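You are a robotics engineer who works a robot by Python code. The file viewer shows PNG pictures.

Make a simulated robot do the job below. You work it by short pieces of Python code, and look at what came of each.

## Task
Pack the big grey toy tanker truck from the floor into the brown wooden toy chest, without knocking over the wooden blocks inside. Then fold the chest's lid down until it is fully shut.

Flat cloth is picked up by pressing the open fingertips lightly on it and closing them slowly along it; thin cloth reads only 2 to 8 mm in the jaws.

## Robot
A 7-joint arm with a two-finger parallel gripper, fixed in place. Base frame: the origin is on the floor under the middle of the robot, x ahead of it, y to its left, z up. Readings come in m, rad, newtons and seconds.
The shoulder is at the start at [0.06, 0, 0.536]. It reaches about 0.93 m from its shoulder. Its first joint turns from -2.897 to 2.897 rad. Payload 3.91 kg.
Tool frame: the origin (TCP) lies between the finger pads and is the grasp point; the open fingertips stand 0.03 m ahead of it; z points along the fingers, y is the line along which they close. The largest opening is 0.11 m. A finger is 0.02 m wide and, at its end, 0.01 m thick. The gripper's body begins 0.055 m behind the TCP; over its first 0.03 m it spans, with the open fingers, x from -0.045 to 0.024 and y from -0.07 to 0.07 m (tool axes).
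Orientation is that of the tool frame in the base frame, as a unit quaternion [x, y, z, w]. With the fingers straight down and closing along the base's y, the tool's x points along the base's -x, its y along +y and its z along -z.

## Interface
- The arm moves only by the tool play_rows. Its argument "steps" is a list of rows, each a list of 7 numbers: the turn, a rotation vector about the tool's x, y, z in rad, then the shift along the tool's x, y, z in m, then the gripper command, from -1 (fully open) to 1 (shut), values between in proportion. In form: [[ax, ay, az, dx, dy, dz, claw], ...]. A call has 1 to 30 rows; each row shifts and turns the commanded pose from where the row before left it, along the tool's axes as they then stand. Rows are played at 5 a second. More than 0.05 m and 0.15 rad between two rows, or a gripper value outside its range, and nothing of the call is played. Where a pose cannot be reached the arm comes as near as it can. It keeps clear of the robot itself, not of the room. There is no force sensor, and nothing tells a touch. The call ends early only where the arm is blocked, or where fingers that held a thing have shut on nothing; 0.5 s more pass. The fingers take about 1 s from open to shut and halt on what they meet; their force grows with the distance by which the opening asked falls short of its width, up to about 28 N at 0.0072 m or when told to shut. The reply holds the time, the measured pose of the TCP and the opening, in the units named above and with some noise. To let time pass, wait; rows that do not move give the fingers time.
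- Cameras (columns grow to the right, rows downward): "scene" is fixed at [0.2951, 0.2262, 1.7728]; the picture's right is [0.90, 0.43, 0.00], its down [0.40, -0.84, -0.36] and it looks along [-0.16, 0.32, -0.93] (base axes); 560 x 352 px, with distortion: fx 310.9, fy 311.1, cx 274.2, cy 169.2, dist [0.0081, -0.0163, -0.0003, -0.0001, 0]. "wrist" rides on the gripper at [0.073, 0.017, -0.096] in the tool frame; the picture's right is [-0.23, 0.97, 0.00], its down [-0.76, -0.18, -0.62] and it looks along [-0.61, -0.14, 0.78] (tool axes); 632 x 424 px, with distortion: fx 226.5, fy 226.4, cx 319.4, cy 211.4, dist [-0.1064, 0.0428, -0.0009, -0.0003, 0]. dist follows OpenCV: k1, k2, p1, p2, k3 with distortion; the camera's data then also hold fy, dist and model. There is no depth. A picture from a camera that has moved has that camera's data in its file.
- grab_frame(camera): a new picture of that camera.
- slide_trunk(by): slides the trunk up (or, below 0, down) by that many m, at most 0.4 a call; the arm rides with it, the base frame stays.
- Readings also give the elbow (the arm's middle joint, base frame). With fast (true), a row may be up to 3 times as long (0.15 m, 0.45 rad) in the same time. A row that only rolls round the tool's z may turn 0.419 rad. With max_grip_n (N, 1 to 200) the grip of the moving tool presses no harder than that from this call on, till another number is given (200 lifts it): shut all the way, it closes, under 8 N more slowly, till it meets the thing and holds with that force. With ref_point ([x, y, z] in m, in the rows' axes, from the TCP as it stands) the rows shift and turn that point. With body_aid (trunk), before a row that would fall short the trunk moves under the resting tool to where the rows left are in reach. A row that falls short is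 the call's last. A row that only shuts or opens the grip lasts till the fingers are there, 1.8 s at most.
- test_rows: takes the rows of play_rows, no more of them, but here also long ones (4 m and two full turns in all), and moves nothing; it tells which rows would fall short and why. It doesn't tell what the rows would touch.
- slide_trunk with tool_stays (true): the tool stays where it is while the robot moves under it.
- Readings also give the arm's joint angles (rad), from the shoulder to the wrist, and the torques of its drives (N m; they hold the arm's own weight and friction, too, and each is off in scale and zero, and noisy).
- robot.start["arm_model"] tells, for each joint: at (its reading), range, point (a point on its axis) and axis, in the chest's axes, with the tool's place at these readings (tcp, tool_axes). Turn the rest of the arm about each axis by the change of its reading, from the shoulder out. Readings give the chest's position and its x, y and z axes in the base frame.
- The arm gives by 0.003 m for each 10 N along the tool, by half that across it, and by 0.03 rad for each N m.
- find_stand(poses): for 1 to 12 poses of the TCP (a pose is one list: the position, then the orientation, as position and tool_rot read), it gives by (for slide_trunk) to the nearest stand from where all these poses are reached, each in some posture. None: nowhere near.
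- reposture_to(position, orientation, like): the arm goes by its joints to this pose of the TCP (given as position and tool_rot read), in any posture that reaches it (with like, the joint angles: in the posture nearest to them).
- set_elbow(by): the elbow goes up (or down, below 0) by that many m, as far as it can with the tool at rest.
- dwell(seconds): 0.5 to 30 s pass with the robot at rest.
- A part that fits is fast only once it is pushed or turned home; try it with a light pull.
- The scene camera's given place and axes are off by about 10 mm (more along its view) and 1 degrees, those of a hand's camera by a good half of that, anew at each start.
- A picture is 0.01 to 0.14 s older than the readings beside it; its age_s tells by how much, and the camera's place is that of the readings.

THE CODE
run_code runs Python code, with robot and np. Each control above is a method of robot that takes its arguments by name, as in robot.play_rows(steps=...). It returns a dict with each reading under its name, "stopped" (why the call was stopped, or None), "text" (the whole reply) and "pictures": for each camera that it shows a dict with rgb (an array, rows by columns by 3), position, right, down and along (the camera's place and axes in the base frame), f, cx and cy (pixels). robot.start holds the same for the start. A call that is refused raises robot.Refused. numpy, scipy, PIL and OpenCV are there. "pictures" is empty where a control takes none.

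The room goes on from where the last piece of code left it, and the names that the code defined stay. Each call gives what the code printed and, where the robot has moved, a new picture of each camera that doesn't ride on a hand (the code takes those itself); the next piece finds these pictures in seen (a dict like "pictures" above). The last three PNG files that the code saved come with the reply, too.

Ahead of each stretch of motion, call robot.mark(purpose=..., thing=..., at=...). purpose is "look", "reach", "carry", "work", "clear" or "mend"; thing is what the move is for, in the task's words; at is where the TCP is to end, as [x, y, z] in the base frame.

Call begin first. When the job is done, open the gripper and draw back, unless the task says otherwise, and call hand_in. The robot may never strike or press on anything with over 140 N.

Request:
begin()

```text
The code runs in /workdir/runs/start0.
t: 0.0
position: [0.3323, 0.0569, 0.8306]
tool_rot: [0.0, 1.0, -0.001, 0.0]
opening: 0.11
joint angles: [-0.215, -0.223, -0.009, 1.529, -0.002, 1.836, 0.206]
joint torques: [-0.86, -4.26, 0.29, -7.05, 0.0, 0.01, 0.03]
elbow: [0.0133, -0.0091, 0.9114]
trunk travel left (down, up): [-0.091, 0.099]
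chest position: [0.0, 0.0003, 0.5368]
chest axes: [[1.0, 0.0, -0.0003], [0.0, 1.0, -0.0013], [0.0003, 0.0013, 1.0]]
at 0 s; pictures: scene
```

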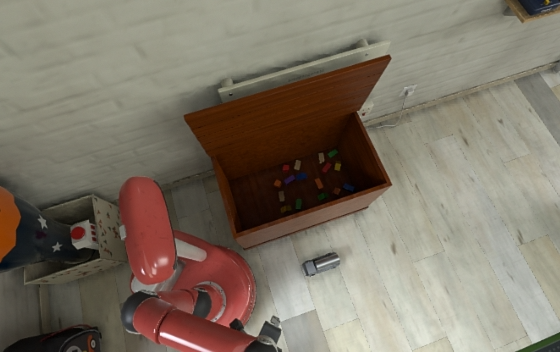

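```python
import numpy as np, cv2
from PIL import Image
s=robot.start
print({k:v for k,v in s.items() if k not in('pictures','text')})
p=robot.grab_frame(camera='scene')['pictures']['scene']
print({k:v for k,v in p.items() if k!='rgb'})
S0=p
Image.fromarray(p['rgb']).resize((1680,1056),Image.LANCZOS).save('s.png')
w=robot.grab_frame(camera='wrist')['pictures']['wrist']
W0=w
print({k:v for k,v in w.items() if k!='rgb'})
Image.fromarray(w['rgb']).resize((1264,848),Image.LANCZOS).save('w.png')
```

```text
{'stopped': None, 't': 0.0, 'position': [0.3323, 0.0569, 0.8306], 'tool_rot': [0.0, 1.0, -0.001, 0.0], 'opening': 0.11, 'joint angles': [-0.215, -0.223, -0.009, 1.529, -0.002, 1.836, 0.206], 'joint torques': [-0.86, -4.26, 0.29, -7.05, 0.0, 0.01, 0.03], 'elbow': [0.0133, -0.0091, 0.9114], 'trunk travel left (down, up)': [-0.091, 0.099], 'chest position': [0.0, 0.0003, 0.5368], 'chest axes': [[1.0, 0.0, -0.0003], [0.0, 1.0, -0.0013], [0.0003, 0.0013, 1.0]], 'arm_model': {'at': [-0.21433, -0.22323, -0.00855, 1.52821, -0.00175, 1.83661, 0.2056], 'range': [[-2.86234, 2.86234], [-1.46608, 2.05949], [-2.56563, 2.56563], [0.03491, 2.56563], [-2.86234, 2.86234], [-2.00713, 2.00713], [-3.00197, 3.00197]], 'point': [[0.0599, -0.0005, -0.1673], [0.0598, -0.0007, 0.0002], [0.0355, -0.0061, 0.1098], [0.015, -0.0112, 0.3737], [0.1097, 0.0084, 0.4395], [0.3317, 0.0546, 0.5014], [0.3317, 0.0547, 0.4314]], 'axis': [[0.0003, 0.0013, -1.0], [-0.2127, 0.9771, 0.0012], [-0.2166, -0.0483, 0.9751], [-0.2046, 0.9788, 0.0031], [0.9445, 0.1966, 0.2632], [-0.2041, 0.9789, 0.0014], [0.0002, 0.0015, -1.0]], 'slides': [False, False, False, False, False, False, False], 'tcp': [0.3317, 0.0549, 0.2964], 'tool_axes': [[-1.0, 0.0, -0.0002], [0.0, 1.0, 0.0015], [0.0002, 0.0015, -1.0]]}}
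{'position': array([0.2951, 0.2262, 1.7728]), 'right': array([0.9015, 0.4328, 0.    ]), 'down': array([ 0.4038, -0.841 , -0.36  ]), 'along': array([-0.1558,  0.3245, -0.933 ]), 'f': 310.9, 'cx': 274.2, 'cy': 169.2, 'fy': 311.1, 'dist': array([ 0.0081, -0.0163, -0.0003, -0.0001,  0.    ]), 'model': 'radial', 'age_s': 0.042}
{'position': array([0.2589, 0.0737, 0.9279]), 'right': array([ 0.2267,  0.974 , -0.0018]), 'down': array([ 0.7629, -0.1763,  0.622 ]), 'along': array([ 0.6055, -0.1424, -0.7831]), 'f': 226.5, 'cx': 319.4, 'cy': 211.4, 'fy': 226.4, 'dist': array([-0.1064,  0.0428, -0.0009, -0.0003,  0.    ]), 'model': 'radial', 'age_s': 0.03}
at 2 s; pictures: s.png, w.png
```

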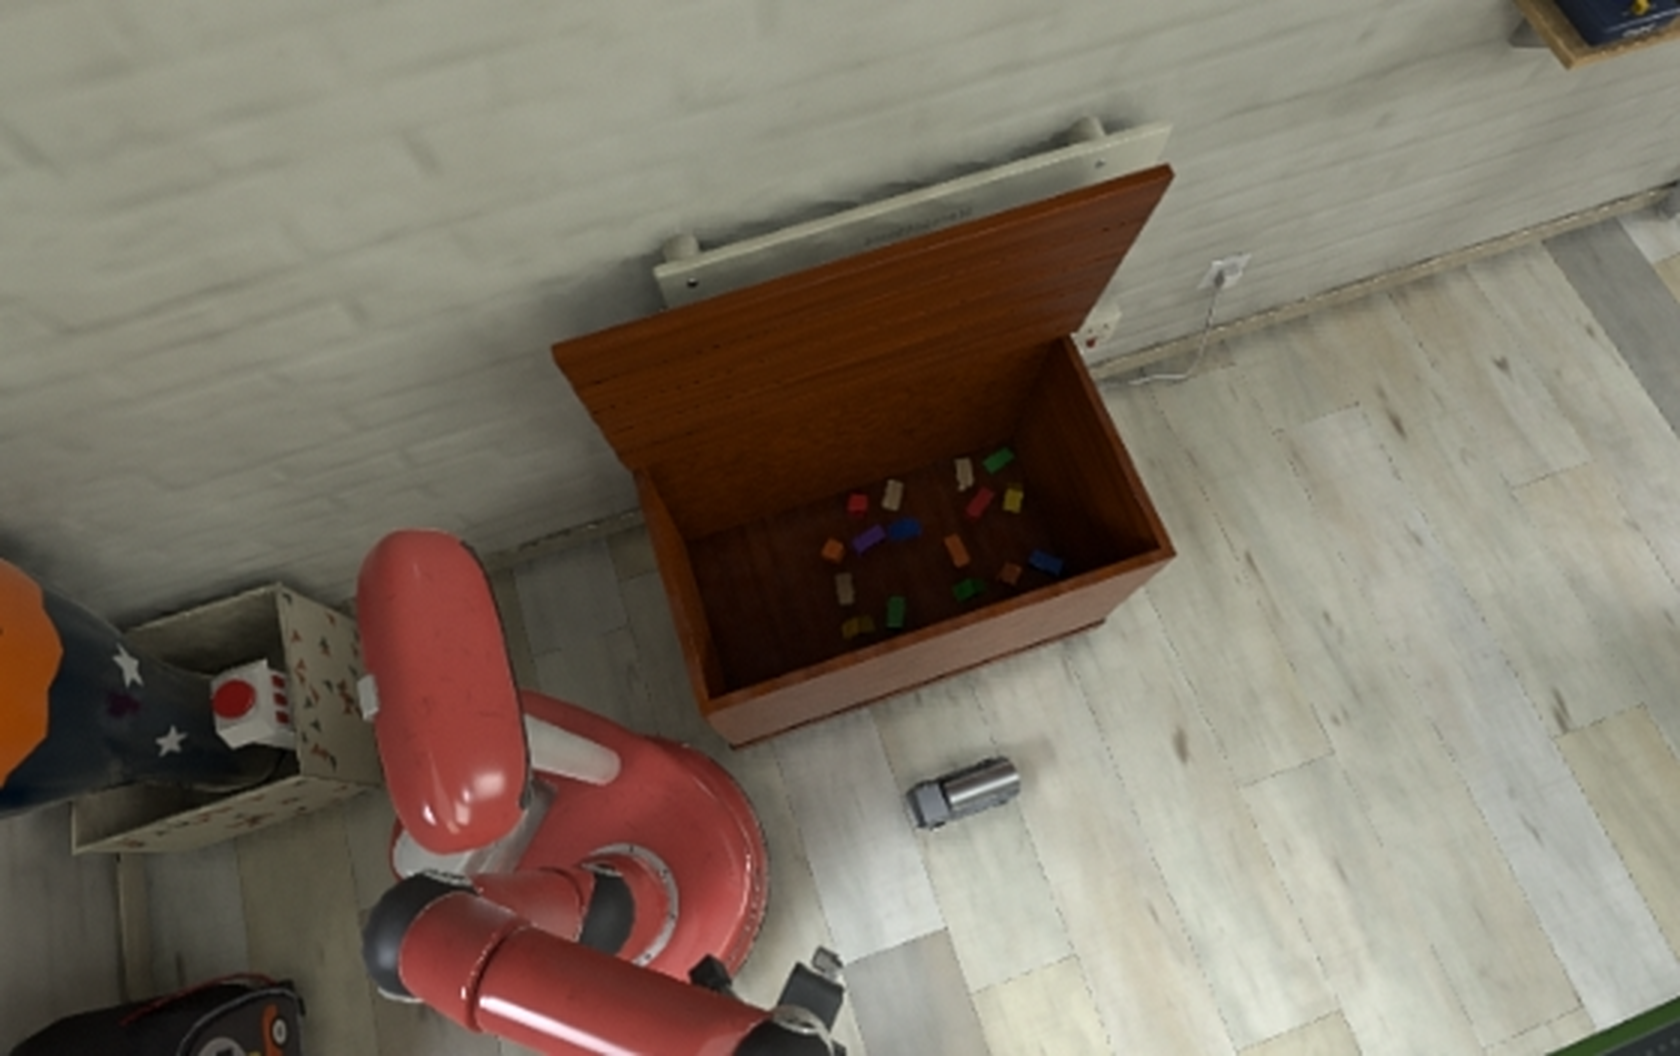

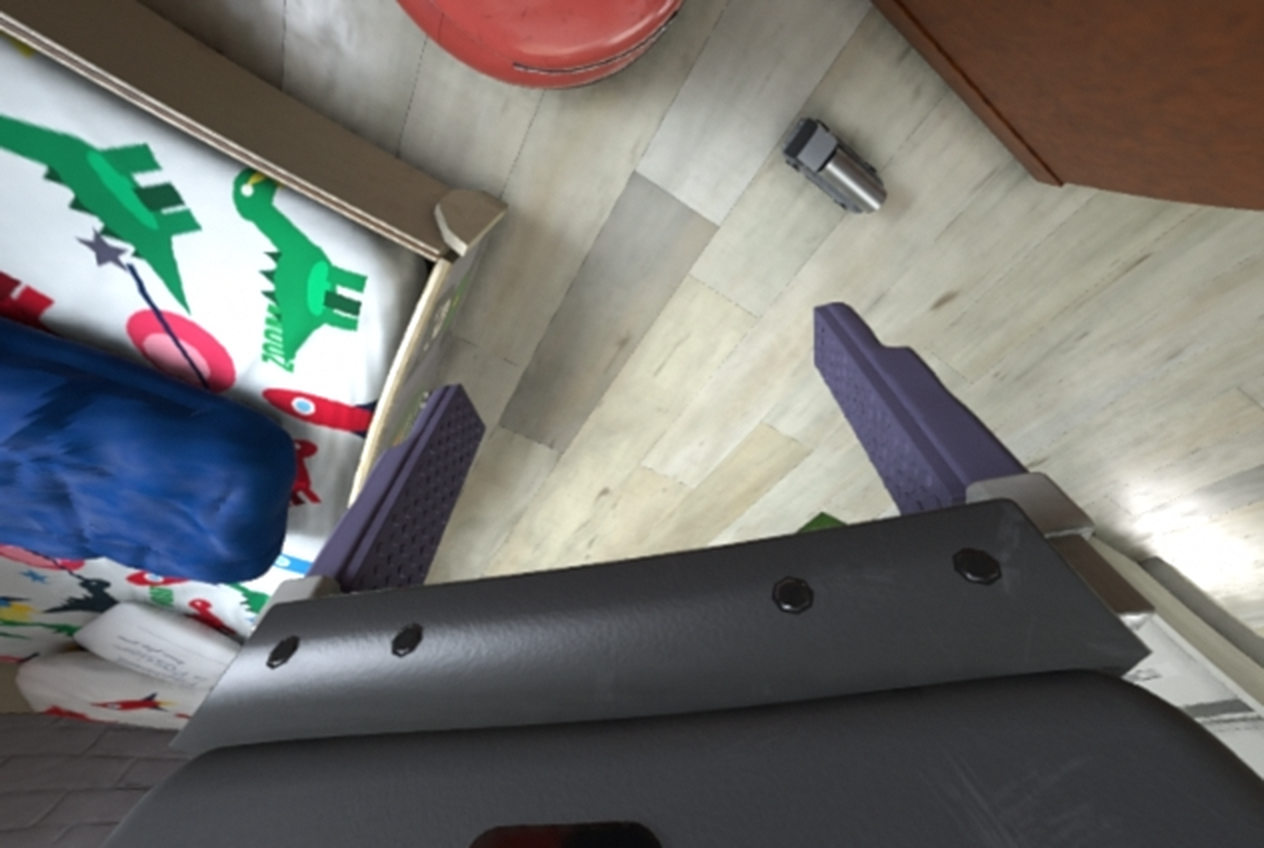

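```python
from scipy.spatial.transform import Rotation as Rot
def avg(cam,n=8):
    ps=[robot.grab_frame(camera=cam)['pictures'][cam] for i in range(n)]
    p=dict(ps[-1]); p['rgb']=np.mean([q['rgb'].astype(float) for q in ps],0)
    for k in('position','right','down','along'): p[k]=np.mean([q[k] for q in ps],0)
    return p
def K(p): return np.array([[p['f'],0,p['cx']],[0,p.get('fy',p['f']),p['cy']],[0,0,1.]])
def Rc(p): return np.array([p['right'],p['down'],p['along']],float)
def ray(p,uv):
    n=cv2.undistortPointsIter(np.array(uv,float).reshape(1,1,2),K(p),np.array(p['dist'],float),None,None,(3,100,1e-9)).ravel()
    d=Rc(p).T@np.array([n[0],n[1],1]); return d/np.linalg.norm(d)
def onz(p,uv,z=0):
    d=ray(p,uv); o=np.array(p['position']); return o+d*(z-o[2])/d[2]
def proj(p,P):
    P=np.array(P,float).reshape(-1,3); c=(P-p['position'])@Rc(p).T
    return cv2.projectPoints(c,np.zeros(3),np.zeros(3),K(p),np.array(p['dist'],float))[0].reshape(-1,2)
def tri(obs):
    A=np.zeros((3,3));b=np.zeros(3)
    for p,uv in obs:
        d=ray(p,uv);M=np.eye(3)-np.outer(d,d);A+=M;b+=M@p['position']
    X=np.linalg.solve(A,b)
    return X,[round(float(np.linalg.norm(np.cross(X-p['position'],ray(p,uv)))),4) for p,uv in obs]
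def crop(p,box,sc,name,gamma=1.0,grid=10,pts=None,lines=None):
    x0,y0,x1,y1=box
    im=(255*(np.clip(p['rgb'][y0:y1,x0:x1],0,255)/255.)**gamma).astype(np.uint8)
    im=cv2.resize(im,None,fx=sc,fy=sc,interpolation=cv2.INTER_CUBIC)
    T=lambda u,v:(int(round((u-x0+.5)*sc-.5)),int(round((v-y0+.5)*sc-.5)))
    if grid:
        for x in range((x0//grid+1)*grid,x1,grid):
            cv2.putText(im,str(x),(T(x,0)[0]-12,12),0,0.4,(255,255,0),1)
            for y in range((y0//grid+1)*grid,y1,grid): cv2.circle(im,T(x,y),1,(0,255,255),-1)
        for y in range((y0//grid+1)*grid,y1,grid): cv2.putText(im,str(y),(0,T(0,y)[1]+4),0,0.4,(255,255,0),1)
    if pts is not None:
        for u,v in pts: cv2.circle(im,T(u,v),4,(255,0,255),1)
    if lines is not None:
        for a,b in lines:
            q=proj(p,np.linspace(a,b,20))
            for i in range(19): cv2.line(im,T(*q[i]),T(*q[i+1]),(0,255,0),1)
    Image.fromarray(im).save(name)
np.set_printoptions(precision=4,suppress=True)
S0=avg('scene',12);W0=avg('wrist',8)
crop(S0,(170,30,410,260),5,'a.png',0.65)
crop(S0,(285,235,360,295),14,'b.png',1)
crop(W0,(370,0,632,130),6,'c.png',0.8)
```

```text
at 2 s; pictures: a.png, b.png, c.png
```

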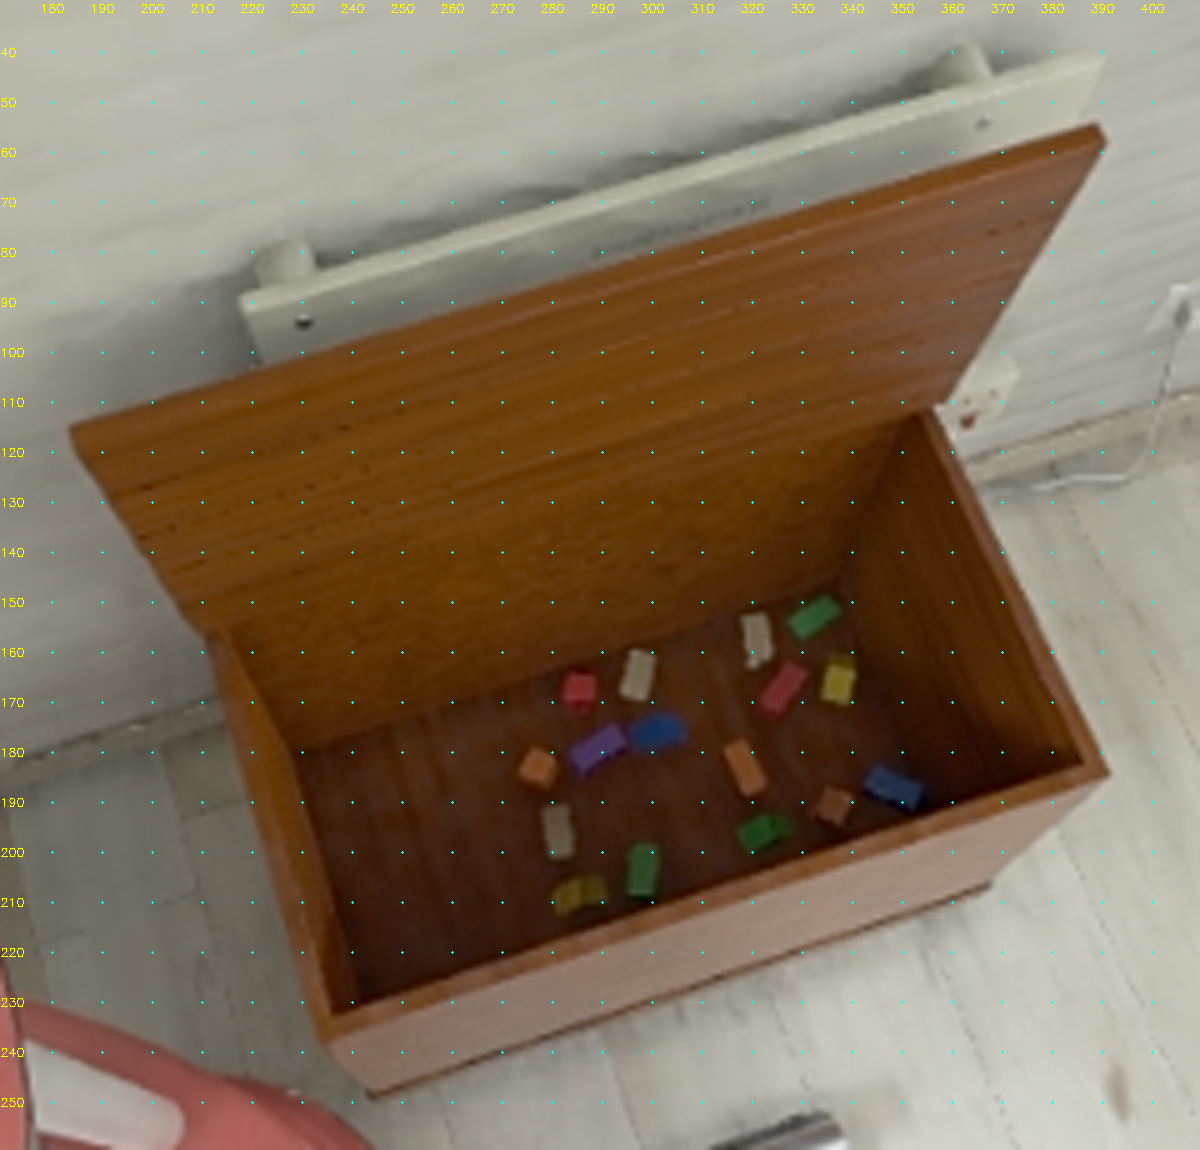

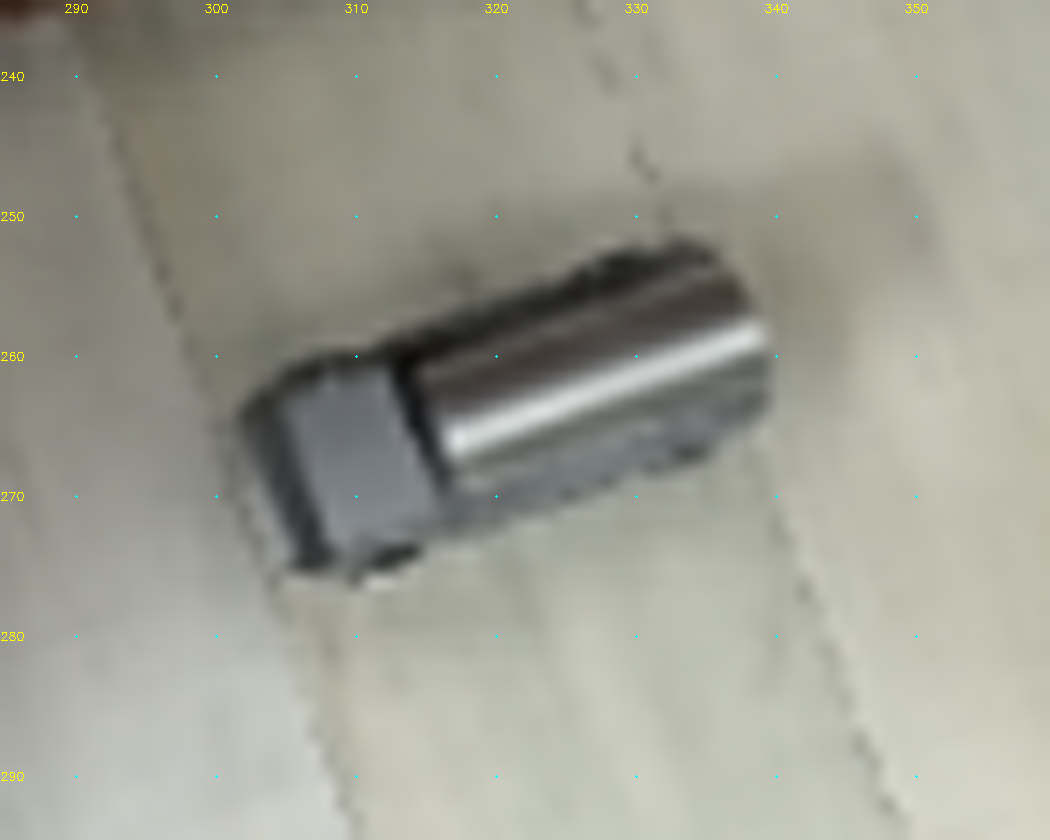

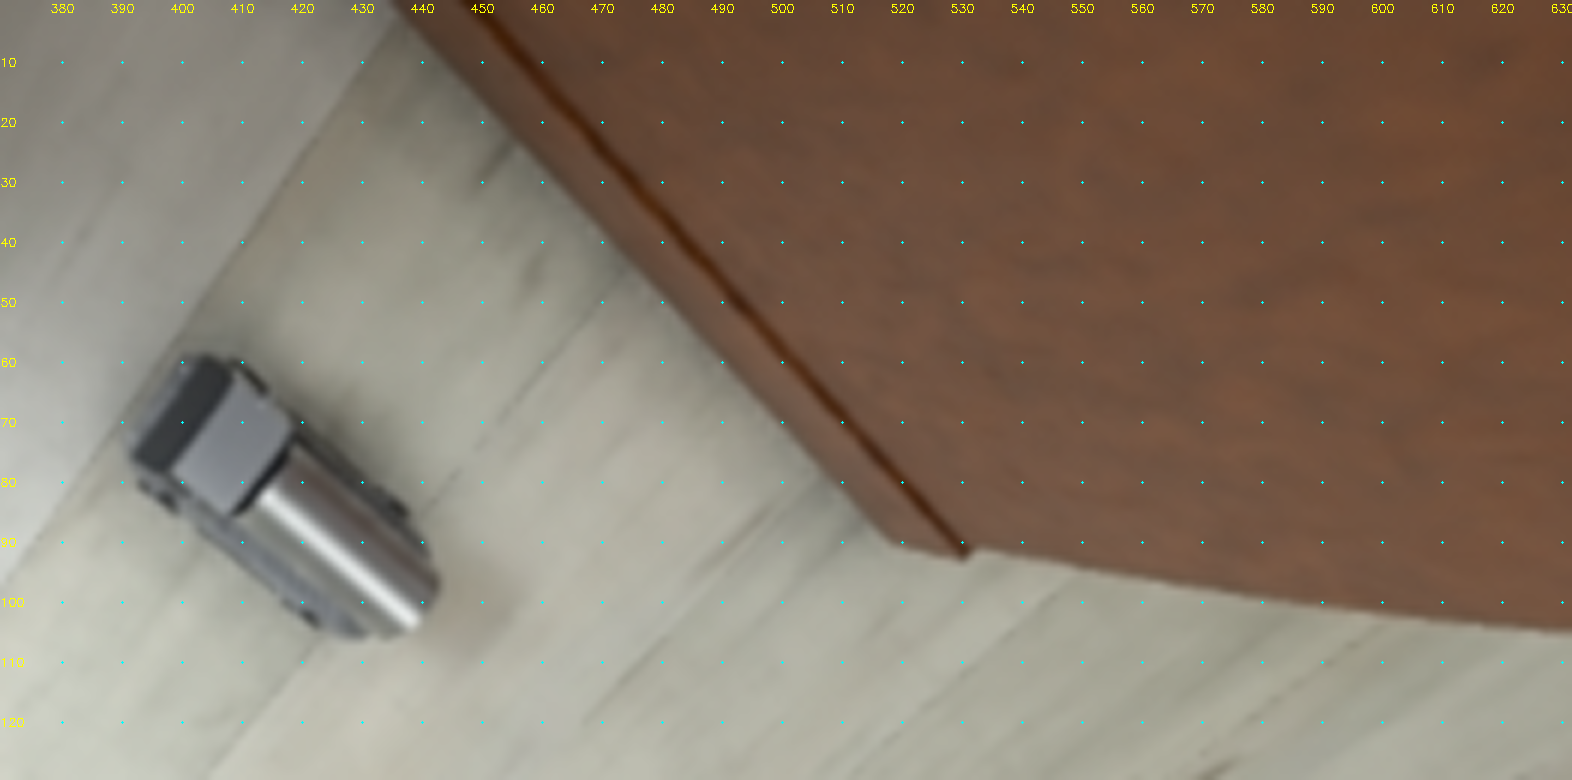

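```python
from scipy.optimize import least_squares
print('plinth floor corner wrist',onz(W0,(518,90)),onz(W0,(436,2)))
for z in (0.04,0.05,0.06): print(z,onz(W0,(530,93),z),onz(S0,(368,207),z),onz(S0,(244.5,249.5),z))
for z in (0.35,0.4,0.45):
    print(z,[onz(S0,u,z) for u in [(233.5,237.5),(391.5,184),(356,111),(210.5,156)]])
for z in (0.07,0.08,0.09):
    print('cab',z,[onz(S0,u,z)[:2] for u in [(305,263),(312,260.5),(316,271.5),(308.5,274)]],[onz(W0,u,z)[:2] for u in [(408.5,62.5),(418.5,70.5),(408,85),(398.5,77.5)]])
    print('tank',onz(S0,(339,258),z),onz(W0,(441,101),z))
def model(q):
    x0,y0,yaw,L,D,H,ang,LL=q
    ex=np.array([np.cos(yaw),np.sin(yaw),0]);ey=np.array([-np.sin(yaw),np.cos(yaw),0]);ez=np.array([0,0,1.])
    o=np.array([x0,y0,0])
    P=lambda a,b,c:o+a*ex+b*ey+c*ez
    l=-np.cos(ang)*ey+np.sin(ang)*ez
    return np.array([P(0,0,H),P(L,0,H),P(L,D,H),P(0,D,H),P(-.005,-.005,.05),P(L+.005,-.005,.05),P(0,D,H)+LL*l,P(L,D,H)+LL*l,P(.018,D-.018,.03),P(L-.018,D-.018,.03)])
uv=np.array([(233.5,237.5),(391.5,184),(356,111),(210.5,156),(244.5,249.5),(368,207),(184.5,119),(391,58),(229,180),(337,145)])
r=least_squares(lambda q:(proj(S0,model(q))-uv).ravel(),[0.05,0.35,0.1,0.75,0.4,0.4,1.7,0.4])
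print(r.x,r.fun);print(model(r.x))
```

```text
plinth floor corner wrist [0.5691 0.7836 0.    ] [0.2436 0.4507 0.    ]
0.04 [0.5766 0.7996 0.04  ] [0.588  0.8522 0.04  ] [0.0625 0.338  0.04  ]
0.05 [0.5731 0.7914 0.05  ] [0.5863 0.8486 0.05  ] [0.0639 0.3373 0.05  ]
0.06 [0.5695 0.7832 0.06  ] [0.5846 0.845  0.06  ] [0.0652 0.3367 0.06  ]
0.35 [array([0.0348, 0.3433, 0.35  ]), array([0.5996, 0.8966, 0.35  ]), array([0.3046, 1.2049, 0.35  ]), array([-0.2592,  0.6471,  0.35  ])]
0.4 [array([0.044 , 0.3392, 0.4   ]), array([0.5889, 0.873 , 0.4   ]), array([0.3042, 1.1705, 0.4   ]), array([-0.2397,  0.6324,  0.4   ])]
0.45 [array([0.0531, 0.3351, 0.45  ]), array([0.5782, 0.8495, 0.45  ]), array([0.3039, 1.1361, 0.45  ]), array([-0.2203,  0.6176,  0.45  ])]
cab 0.07 [array([0.3853, 0.4124]), array([0.4135, 0.4399]), array([0.454 , 0.3983]), array([0.4236, 0.37  ])] [array([0.3802, 0.3444]), array([0.4107, 0.3774]), array([0.4489, 0.3418]), array([0.4186, 0.3101])]
tank [0.5371 0.5134 0.07  ] [0.5263 0.4601 0.07  ]
cab 0.08 [array([0.3848, 0.4113]), array([0.4128, 0.4387]), array([0.453 , 0.3972]), array([0.4229, 0.3692])] [array([0.3788, 0.3413]), array([0.409 , 0.3739]), array([0.4467, 0.3387]), array([0.4167, 0.3074])]
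tank [0.5357 0.5117 0.08  ] [0.5231 0.4556 0.08  ]
cab 0.09 [array([0.3843, 0.4102]), array([0.4121, 0.4374]), array([0.4521, 0.3962]), array([0.4221, 0.3683])] [array([0.3774, 0.3381]), array([0.4072, 0.3703]), array([0.4445, 0.3356]), array([0.4149, 0.3046])]
tank [0.5343 0.5101 0.09  ] [0.52   0.4511 0.09  ]
[0.0508 0.336  0.7794 0.7499 0.4157 0.4153 1.4198 0.4606] [ 0.6169  0.826  -0.4596  0.4143 -2.3265 -0.6739 -0.9776 -1.2803 -2.8755
  0.3665  1.689  -1.8447  3.7046 -1.5682  0.7714  0.1601 -3.0784  2.7832
  0.3104  2.0471]
[[ 0.0508  0.336   0.4153]
 [ 0.5843  0.8631  0.4153]
 [ 0.2922  1.1587  0.4153]
 [-0.2413  0.6317  0.4153]
 [ 0.0508  0.3289  0.05  ]
 [ 0.5914  0.863   0.05  ]
 [-0.1926  0.5824  0.8707]
 [ 0.3408  1.1095  0.8707]
 [-0.2159  0.6315  0.03  ]
 [ 0.292   1.1333  0.03  ]]
at 2 s; pictures: none, as the robot has not moved
```

```python
def rect(p,z=0,xr=(-0.4,1.2),yr=(-0.3,1.2),res=0.0015,name=None,gamma=1):
    xs=np.arange(xr[0],xr[1],res);ys=np.arange(yr[1],yr[0],-res)
    X,Y=np.meshgrid(xs,ys);P=np.stack([X,Y,np.full_like(X,z)],-1).reshape(-1,3)
    c=(P-p['position'])@Rc(p).T
    x=c[:,0]/c[:,2];y=c[:,1]/c[:,2];r2=x*x+y*y;k1,k2,p1,p2,k3=p['dist']
    f=1+k1*r2+k2*r2**2
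    u=(x*f+2*p1*x*y+p2*(r2+2*x*x))*p['f']+p['cx'];v=(y*f+p1*(r2+2*y*y)+2*p2*x*y)*p['fy']+p['cy']
    bad=(c[:,2]<0.01)|(r2>4);u[bad]=-10
    im=cv2.remap(p['rgb'].astype(np.float32),u.reshape(X.shape).astype(np.float32),v.reshape(X.shape).astype(np.float32),cv2.INTER_CUBIC)
    im=(255*(np.clip(im,0,255)/255)**gamma).astype(np.uint8)
    if name:
        g=im.copy()
        st=0.1 if xr[1]-xr[0]>0.6 else 0.02
        for x in np.arange(np.ceil(xr[0]/st)*st,xr[1],st):
            cv2.putText(g,'%.2f'%x,(int((x-xr[0])/res)-12,12),0,0.35,(255,255,0),1)
            for y in np.arange(np.ceil(yr[0]/st)*st,yr[1],st):
                cv2.circle(g,(int(round((x-xr[0])/res)),int(round((yr[1]-y)/res))),1,(0,255,255),-1)
                cv2.putText(g,'%.2f'%y,(0,int((yr[1]-y)/res)+4),0,0.35,(255,255,0),1)
        Image.fromarray(g).save(name)
    return im
a=rect(S0,name='a.png');b=rect(W0,name='b.png')
```

```text
at 2 s; pictures: a.png, b.png
```

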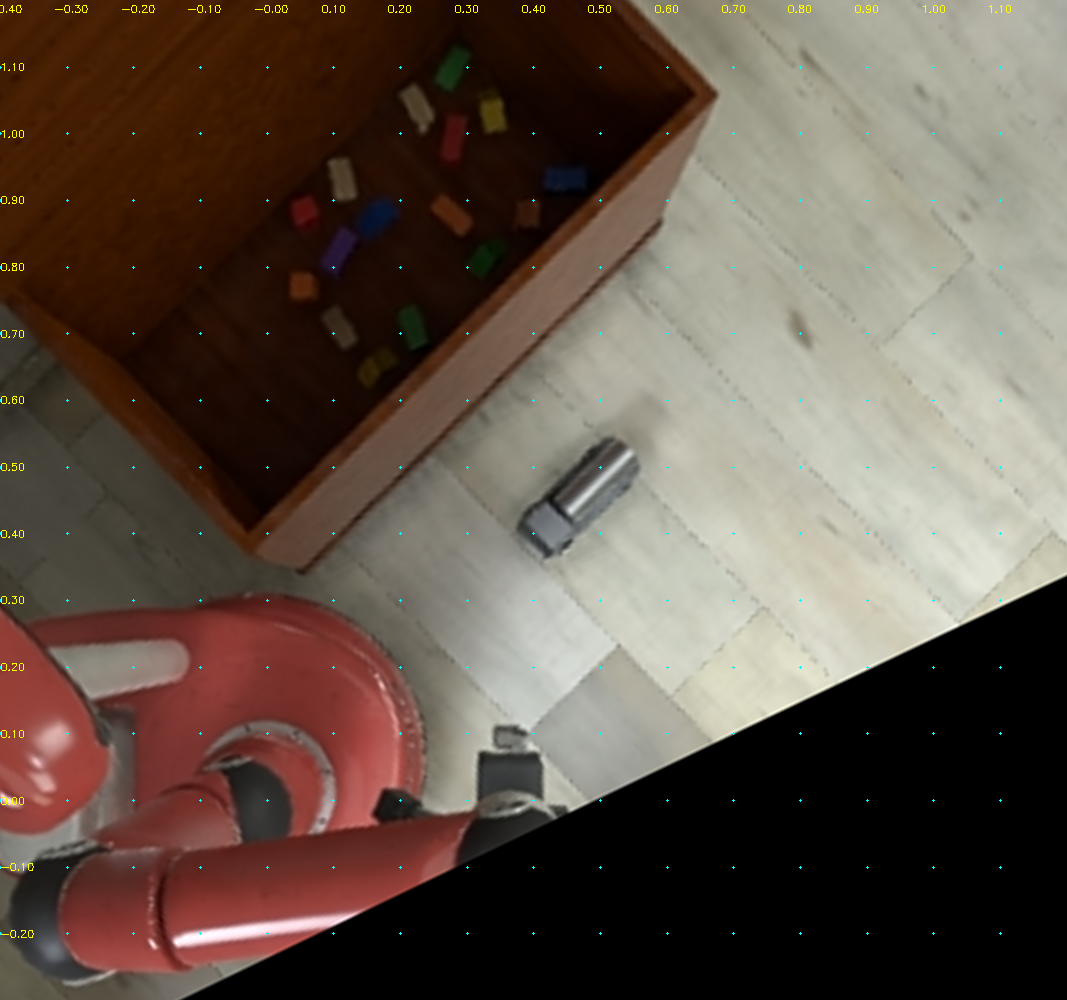

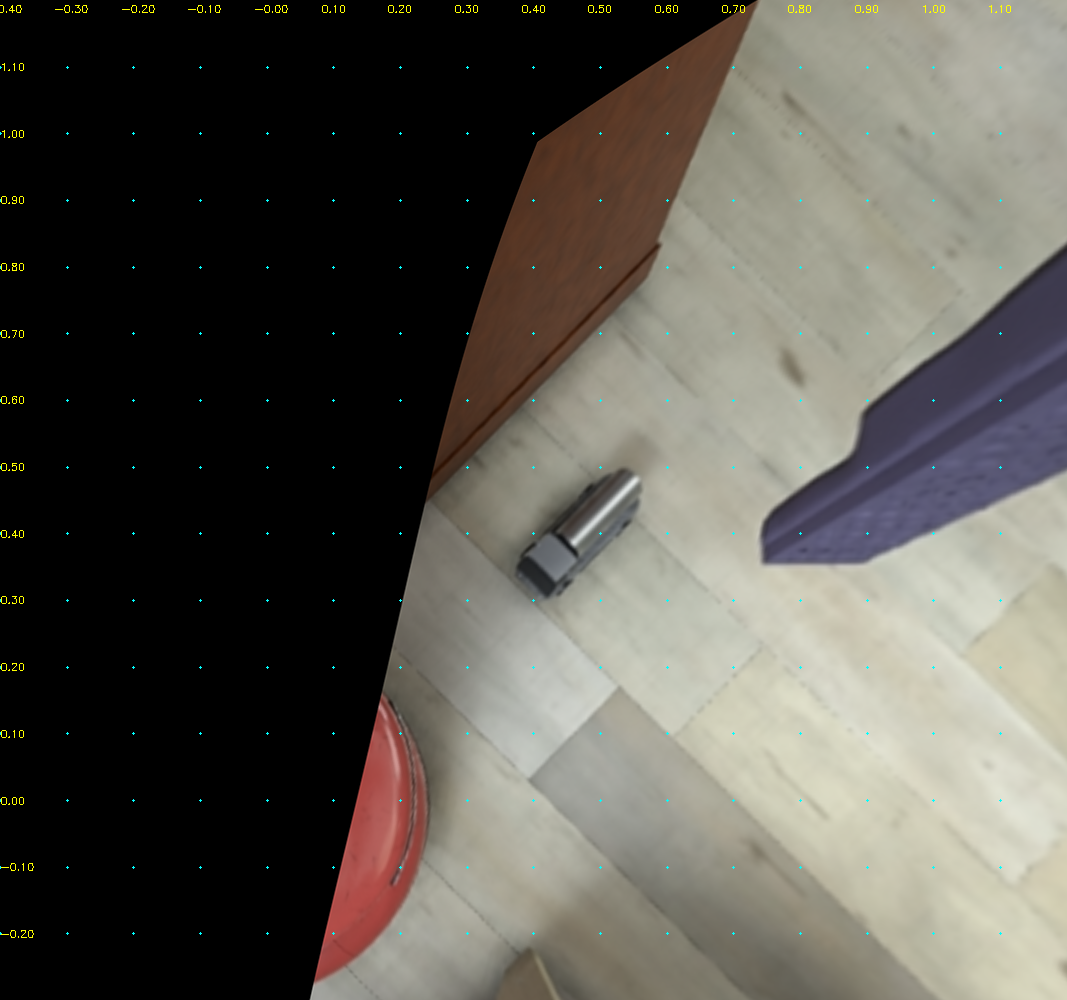

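```python
from scipy.spatial.transform import Slerp
AM=robot.start['arm_model']
def fk(q,chest=np.array([0,0,0.5368])):
    R=np.eye(3);t=np.zeros(3);pts=[];axs=[]
    for i in range(7):
        p=np.array(AM['point'][i]);a=np.array(AM['axis'][i]);a/=np.linalg.norm(a)
        pts.append(R@p+t+chest);axs.append(R@a)
        Ri=Rot.from_rotvec(a*(q[i]-AM['at'][i])).as_matrix()
        t=t+R@(p-Ri@p);R=R@Ri
    return R@np.array(AM['tcp'])+t+chest,R@np.array(AM['tool_axes']).T,np.array(pts),np.array(axs)
print(fk(np.zeros(7)))
def down(yaw): return Rot.from_euler('z',yaw,degrees=True)*Rot.from_quat([0,1,0,0])
cur=dict(p=np.array(robot.start['position']),R=Rot.from_quat(robot.start['tool_rot']))
last=robot.start
def rows_from(poses,p0=None,R0=None):
    p=cur['p'] if p0 is None else p0;R=cur['R'] if R0 is None else R0;rows=[]
    for P,Q,g in poses:
        rows.append([float(v) for v in list((R.inv()*Q).as_rotvec())+list(R.inv().apply(np.array(P)-p))+[g]]);p=np.array(P);R=Q
    return rows
def show(r): print({k:v for k,v in r.items() if k not in('pictures','text','chest axes')})
def play(poses,**kw):
    global last
    r=robot.play_rows(steps=rows_from(poses),**kw);last=r;show(r)
    cur['p']=np.array(poses[-1][0],float);cur['R']=poses[-1][1]
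    print('err',np.array(r['position'])-cur['p'],(cur['R'].inv()*Rot.from_quat(r['tool_rot'])).as_rotvec())
    if r['stopped']: print(r['text'])
    return r
def ease(n,a=0.25):
    t=(np.arange(n)+.5)/n;v=np.minimum(1,np.minimum(t,1-t)/a);return np.cumsum(v)/v.sum()
def line(P,Q,g,n,p0=None,R0=None):
    p0=cur['p'] if p0 is None else p0;R0=cur['R'] if R0 is None else R0
    rv=(R0.inv()*Q).as_rotvec()
    return [(p0+(np.array(P)-p0)*s,R0*Rot.from_rotvec(rv*s),g) for s in ease(n)]
ps=line([0.46,0.41,0.30],down(45),-1,20)
print(robot.test_rows(steps=rows_from(ps+[([0.46,0.41,0.045],down(45),-1)]))['text'])
crop(S0,(100,160,300,352),6,'a.png',0.8)
```

```text
(array([ 0.0596, -0.0019,  1.4621]), array([[ 1.    ,  0.    , -0.0002],
       [-0.    ,  1.    , -0.0013],
       [ 0.0002,  0.0013,  1.    ]]), array([[ 0.0599, -0.0005,  0.3695],
       [ 0.0598, -0.0007,  0.537 ],
       [ 0.0598, -0.0008,  0.6494],
       [ 0.0977, -0.0011,  0.9114],
       [ 0.0597, -0.0013,  1.022 ],
       [ 0.0596, -0.0016,  1.2571],
       [ 0.0596, -0.0017,  1.3271]]), array([[ 0.0003,  0.0013, -1.    ],
       [-0.    ,  1.    ,  0.0013],
       [-0.0003, -0.0012,  1.    ],
       [-0.0001,  1.    ,  0.0013],
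       [-0.0003, -0.0013,  1.    ],
       [-0.    ,  1.    ,  0.0014],
       [-0.0002, -0.0013,  1.    ]]))
every row is in reach
at 2 s; pictures: scene, a.png
```

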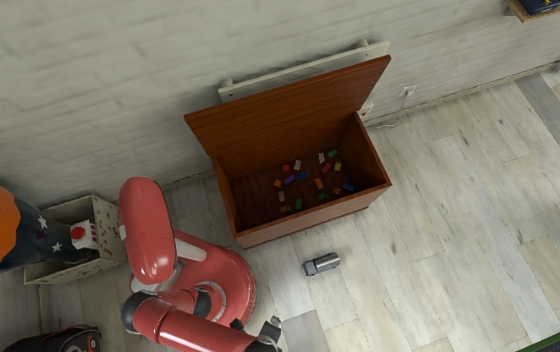

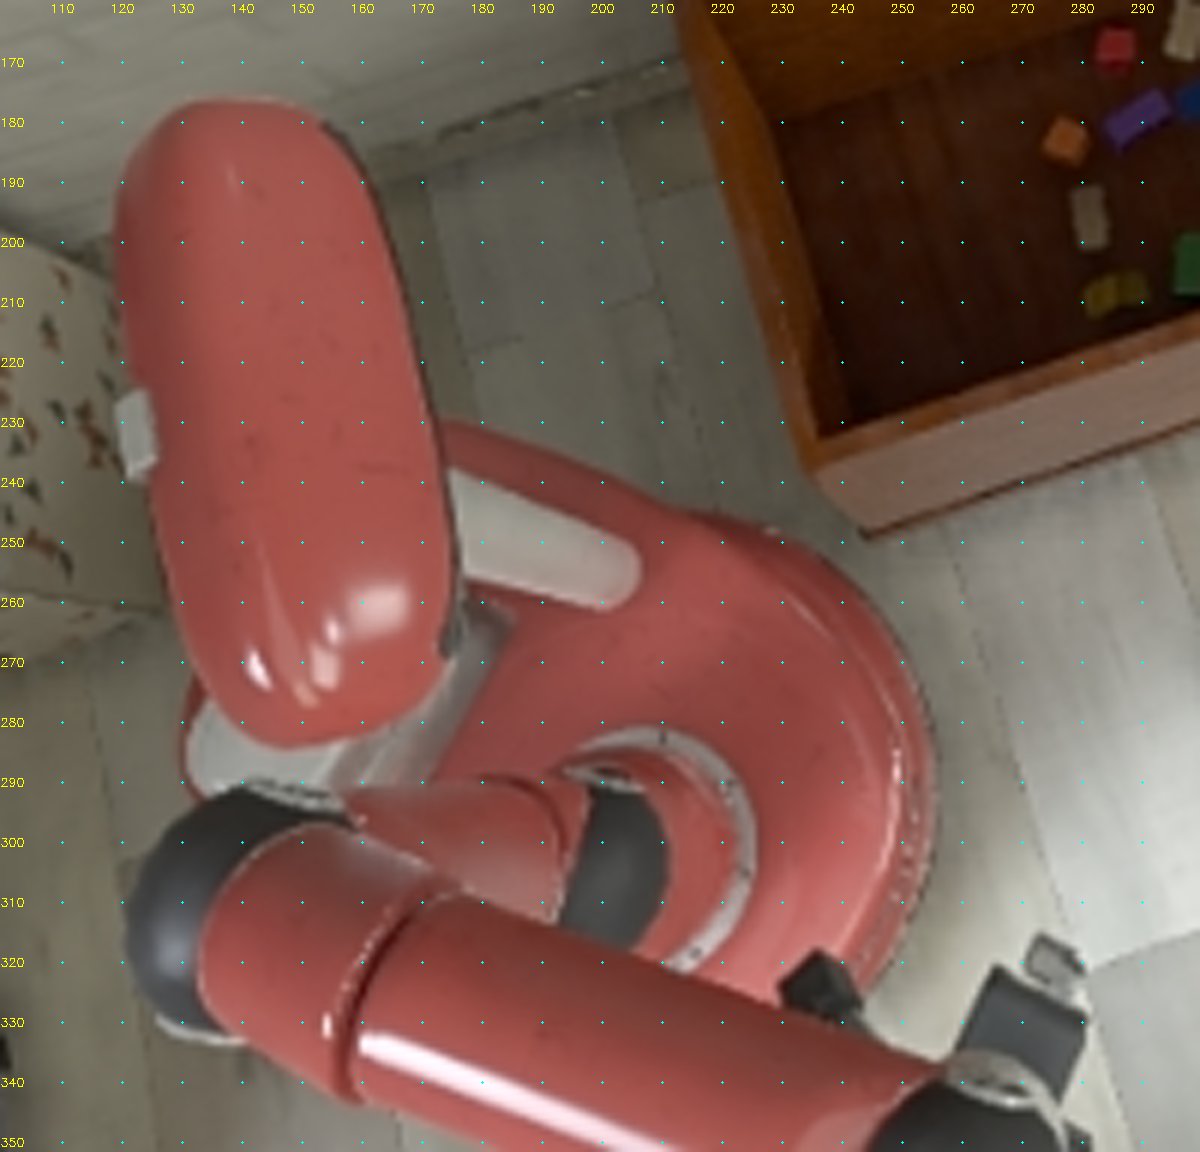

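```python
views=[dict(W=W0,S=S0,r=robot.start)]
def snap(n=6):
    rs=[robot.grab_frame(camera='wrist') for i in range(1)]
    v=dict(W=avg('wrist',n),S=avg('scene',n),r=last);views.append(v)
    crop(v['W'],(0,0,632,424),2,'w.png',0.8,grid=0)
    return v
robot.mark(purpose='reach',thing='big grey toy tanker truck',at=[0.46,0.41,0.05])
r=play(line([0.435,0.345,0.55],down(47),-1,14))
v1=snap()
print(robot.grab_frame(camera='wrist').keys())
```

```text
{'stopped': None, 't': 5.7, 'position': [0.4359, 0.3457, 0.5514], 'tool_rot': [-0.401, 0.916, 0.0, -0.001], 'opening': 0.11, 'joint angles': [-0.518, 0.403, 0.298, 1.607, -0.126, 1.148, 0.023], 'joint torques': [-0.13, -16.99, 1.23, -7.03, 0.08, -0.04, 0.0], 'elbow': [0.2104, 0.1011, 0.8661], "joints allow a turn about the tool's z of": [3.84, -3.84], 'trunk travel left (down, up)': [-0.091, 0.099], 'chest position': [0.0009, 0.0017, 0.5354]}
err [0.0009 0.0007 0.0014] [-0.0008  0.0018 -0.005 ]
dict_keys(['stopped', 'text', 'taken', 'pictures'])
at 6 s; pictures: scene, w.png
```

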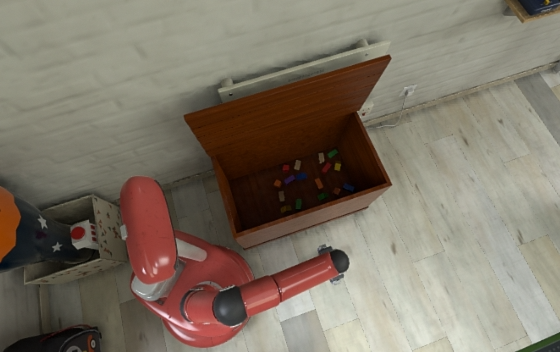

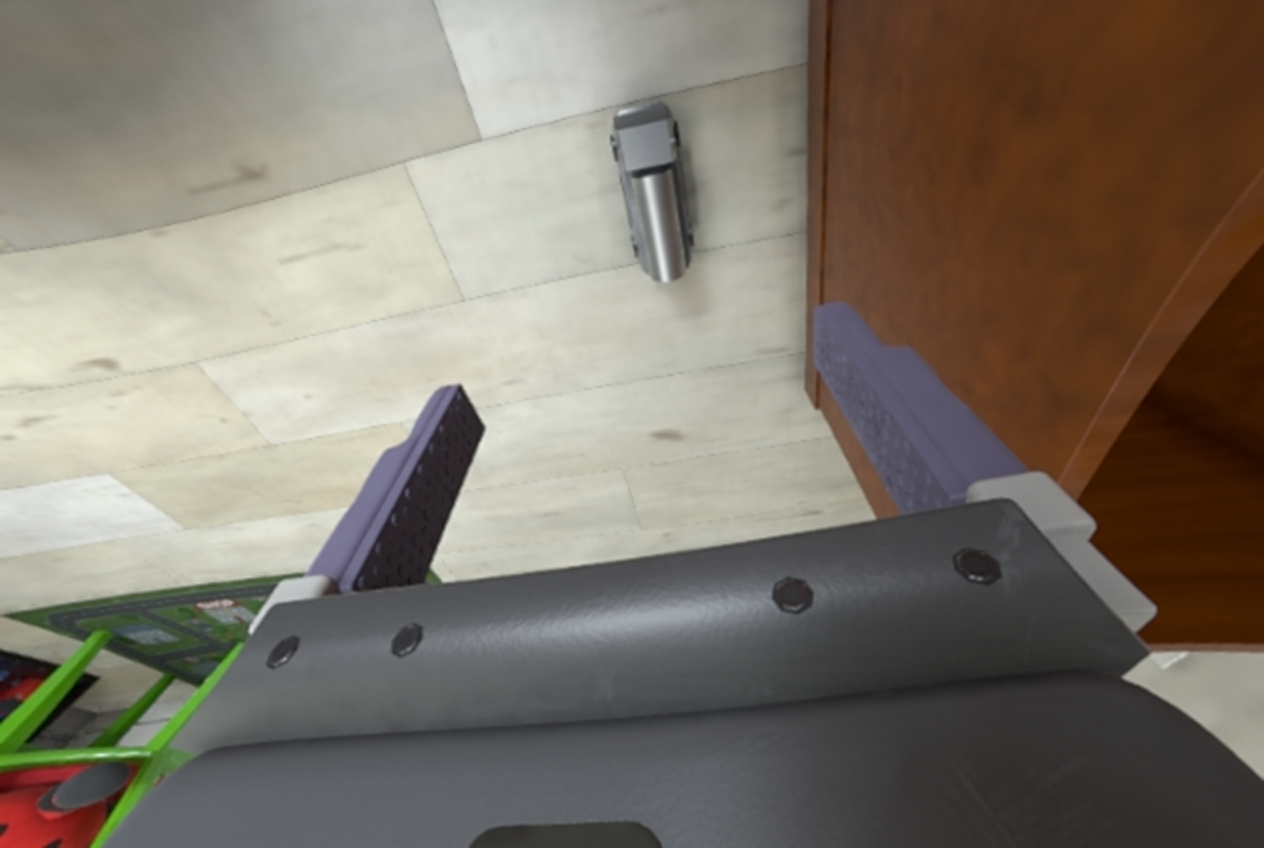

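```python
W1=v1['W']
rect(W1,name='a.png')
rect(W1,z=0.05,xr=(0.3,0.62),yr=(0.25,0.57),res=0.0004,name='b.png')
crop(W1,(480,60,632,350),4,'c.png',0.6);
```

```text
at 6 s; pictures: a.png, b.png, c.png
```

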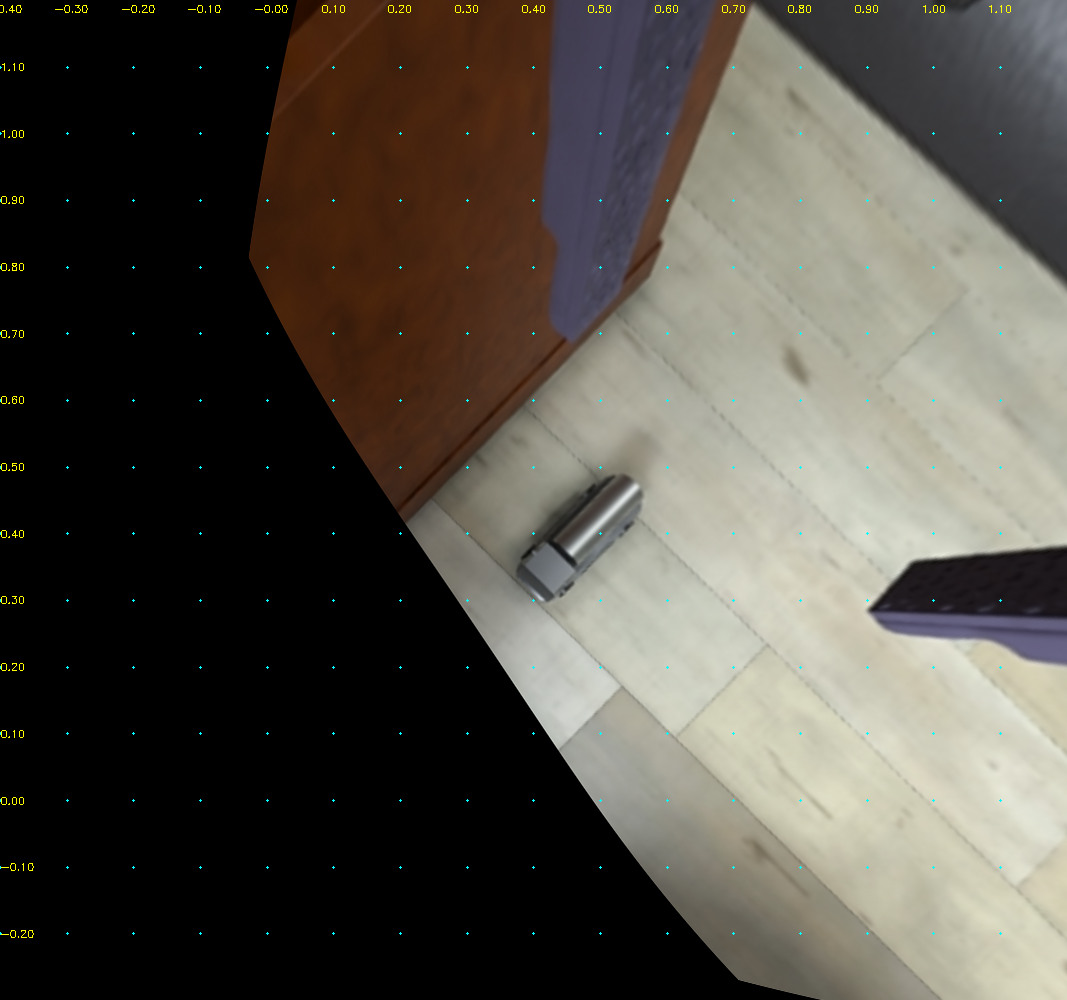

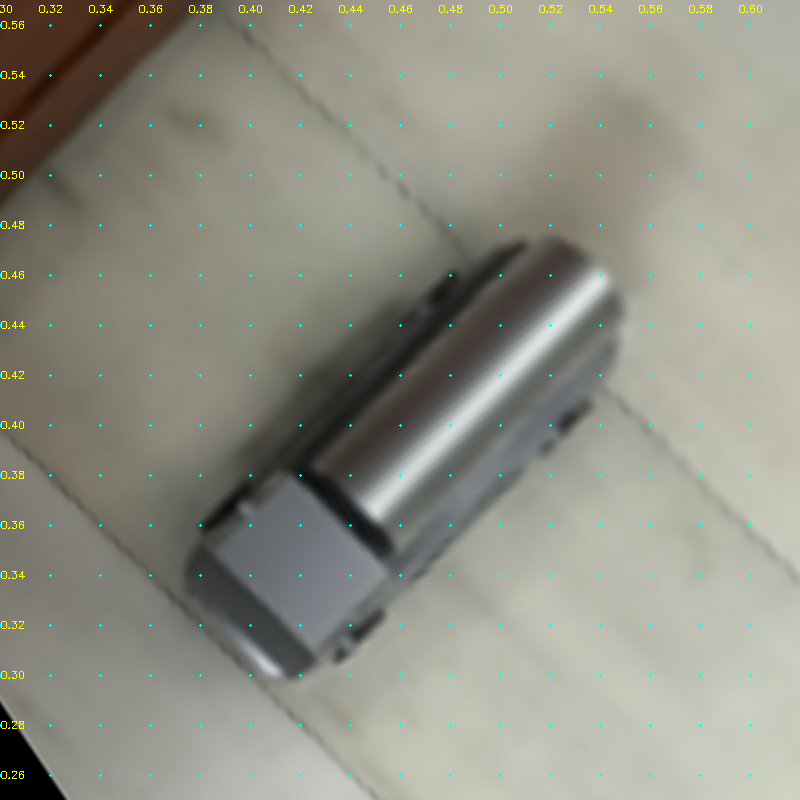

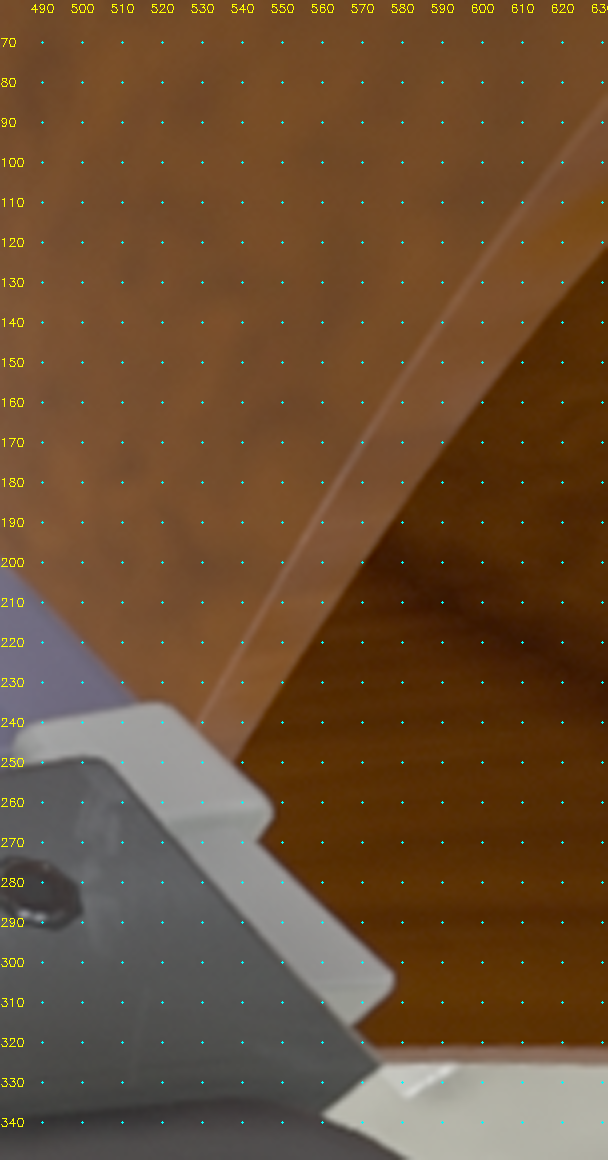

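```python
robot.mark(purpose='reach',thing='big grey toy tanker truck',at=[0.465,0.39,0.045])
r=play(line([0.465,0.39,0.165],down(45),-1,12))
v2=snap();W2=v2['W']
rect(W2,z=0.05,xr=(0.3,0.62),yr=(0.25,0.57),res=0.0004,name='b.png')
crop(W1,(290,40,370,150),9,'c.png',0.8);
```

```text
{'stopped': None, 't': 8.7, 'position': [0.464, 0.391, 0.1646], 'tool_rot': [-0.384, 0.924, 0.002, -0.001], 'opening': 0.11, 'joint angles': [-0.665, 1.155, 0.152, 1.477, -0.269, 0.525, 0.175], 'joint torques': [-0.56, -22.67, 1.69, -4.72, 0.02, 0.04, 0.0], 'elbow': [0.3388, 0.2244, 0.6541], "joints allow a turn about the tool's z of": [3.665, -3.665], 'trunk travel left (down, up)': [-0.091, 0.099], 'chest position': [0.0013, 0.0021, 0.5354]}
err [-0.001   0.001  -0.0004] [-0.0045  0.0003 -0.0023]
at 9 s; pictures: scene, w.png, b.png, c.png
```

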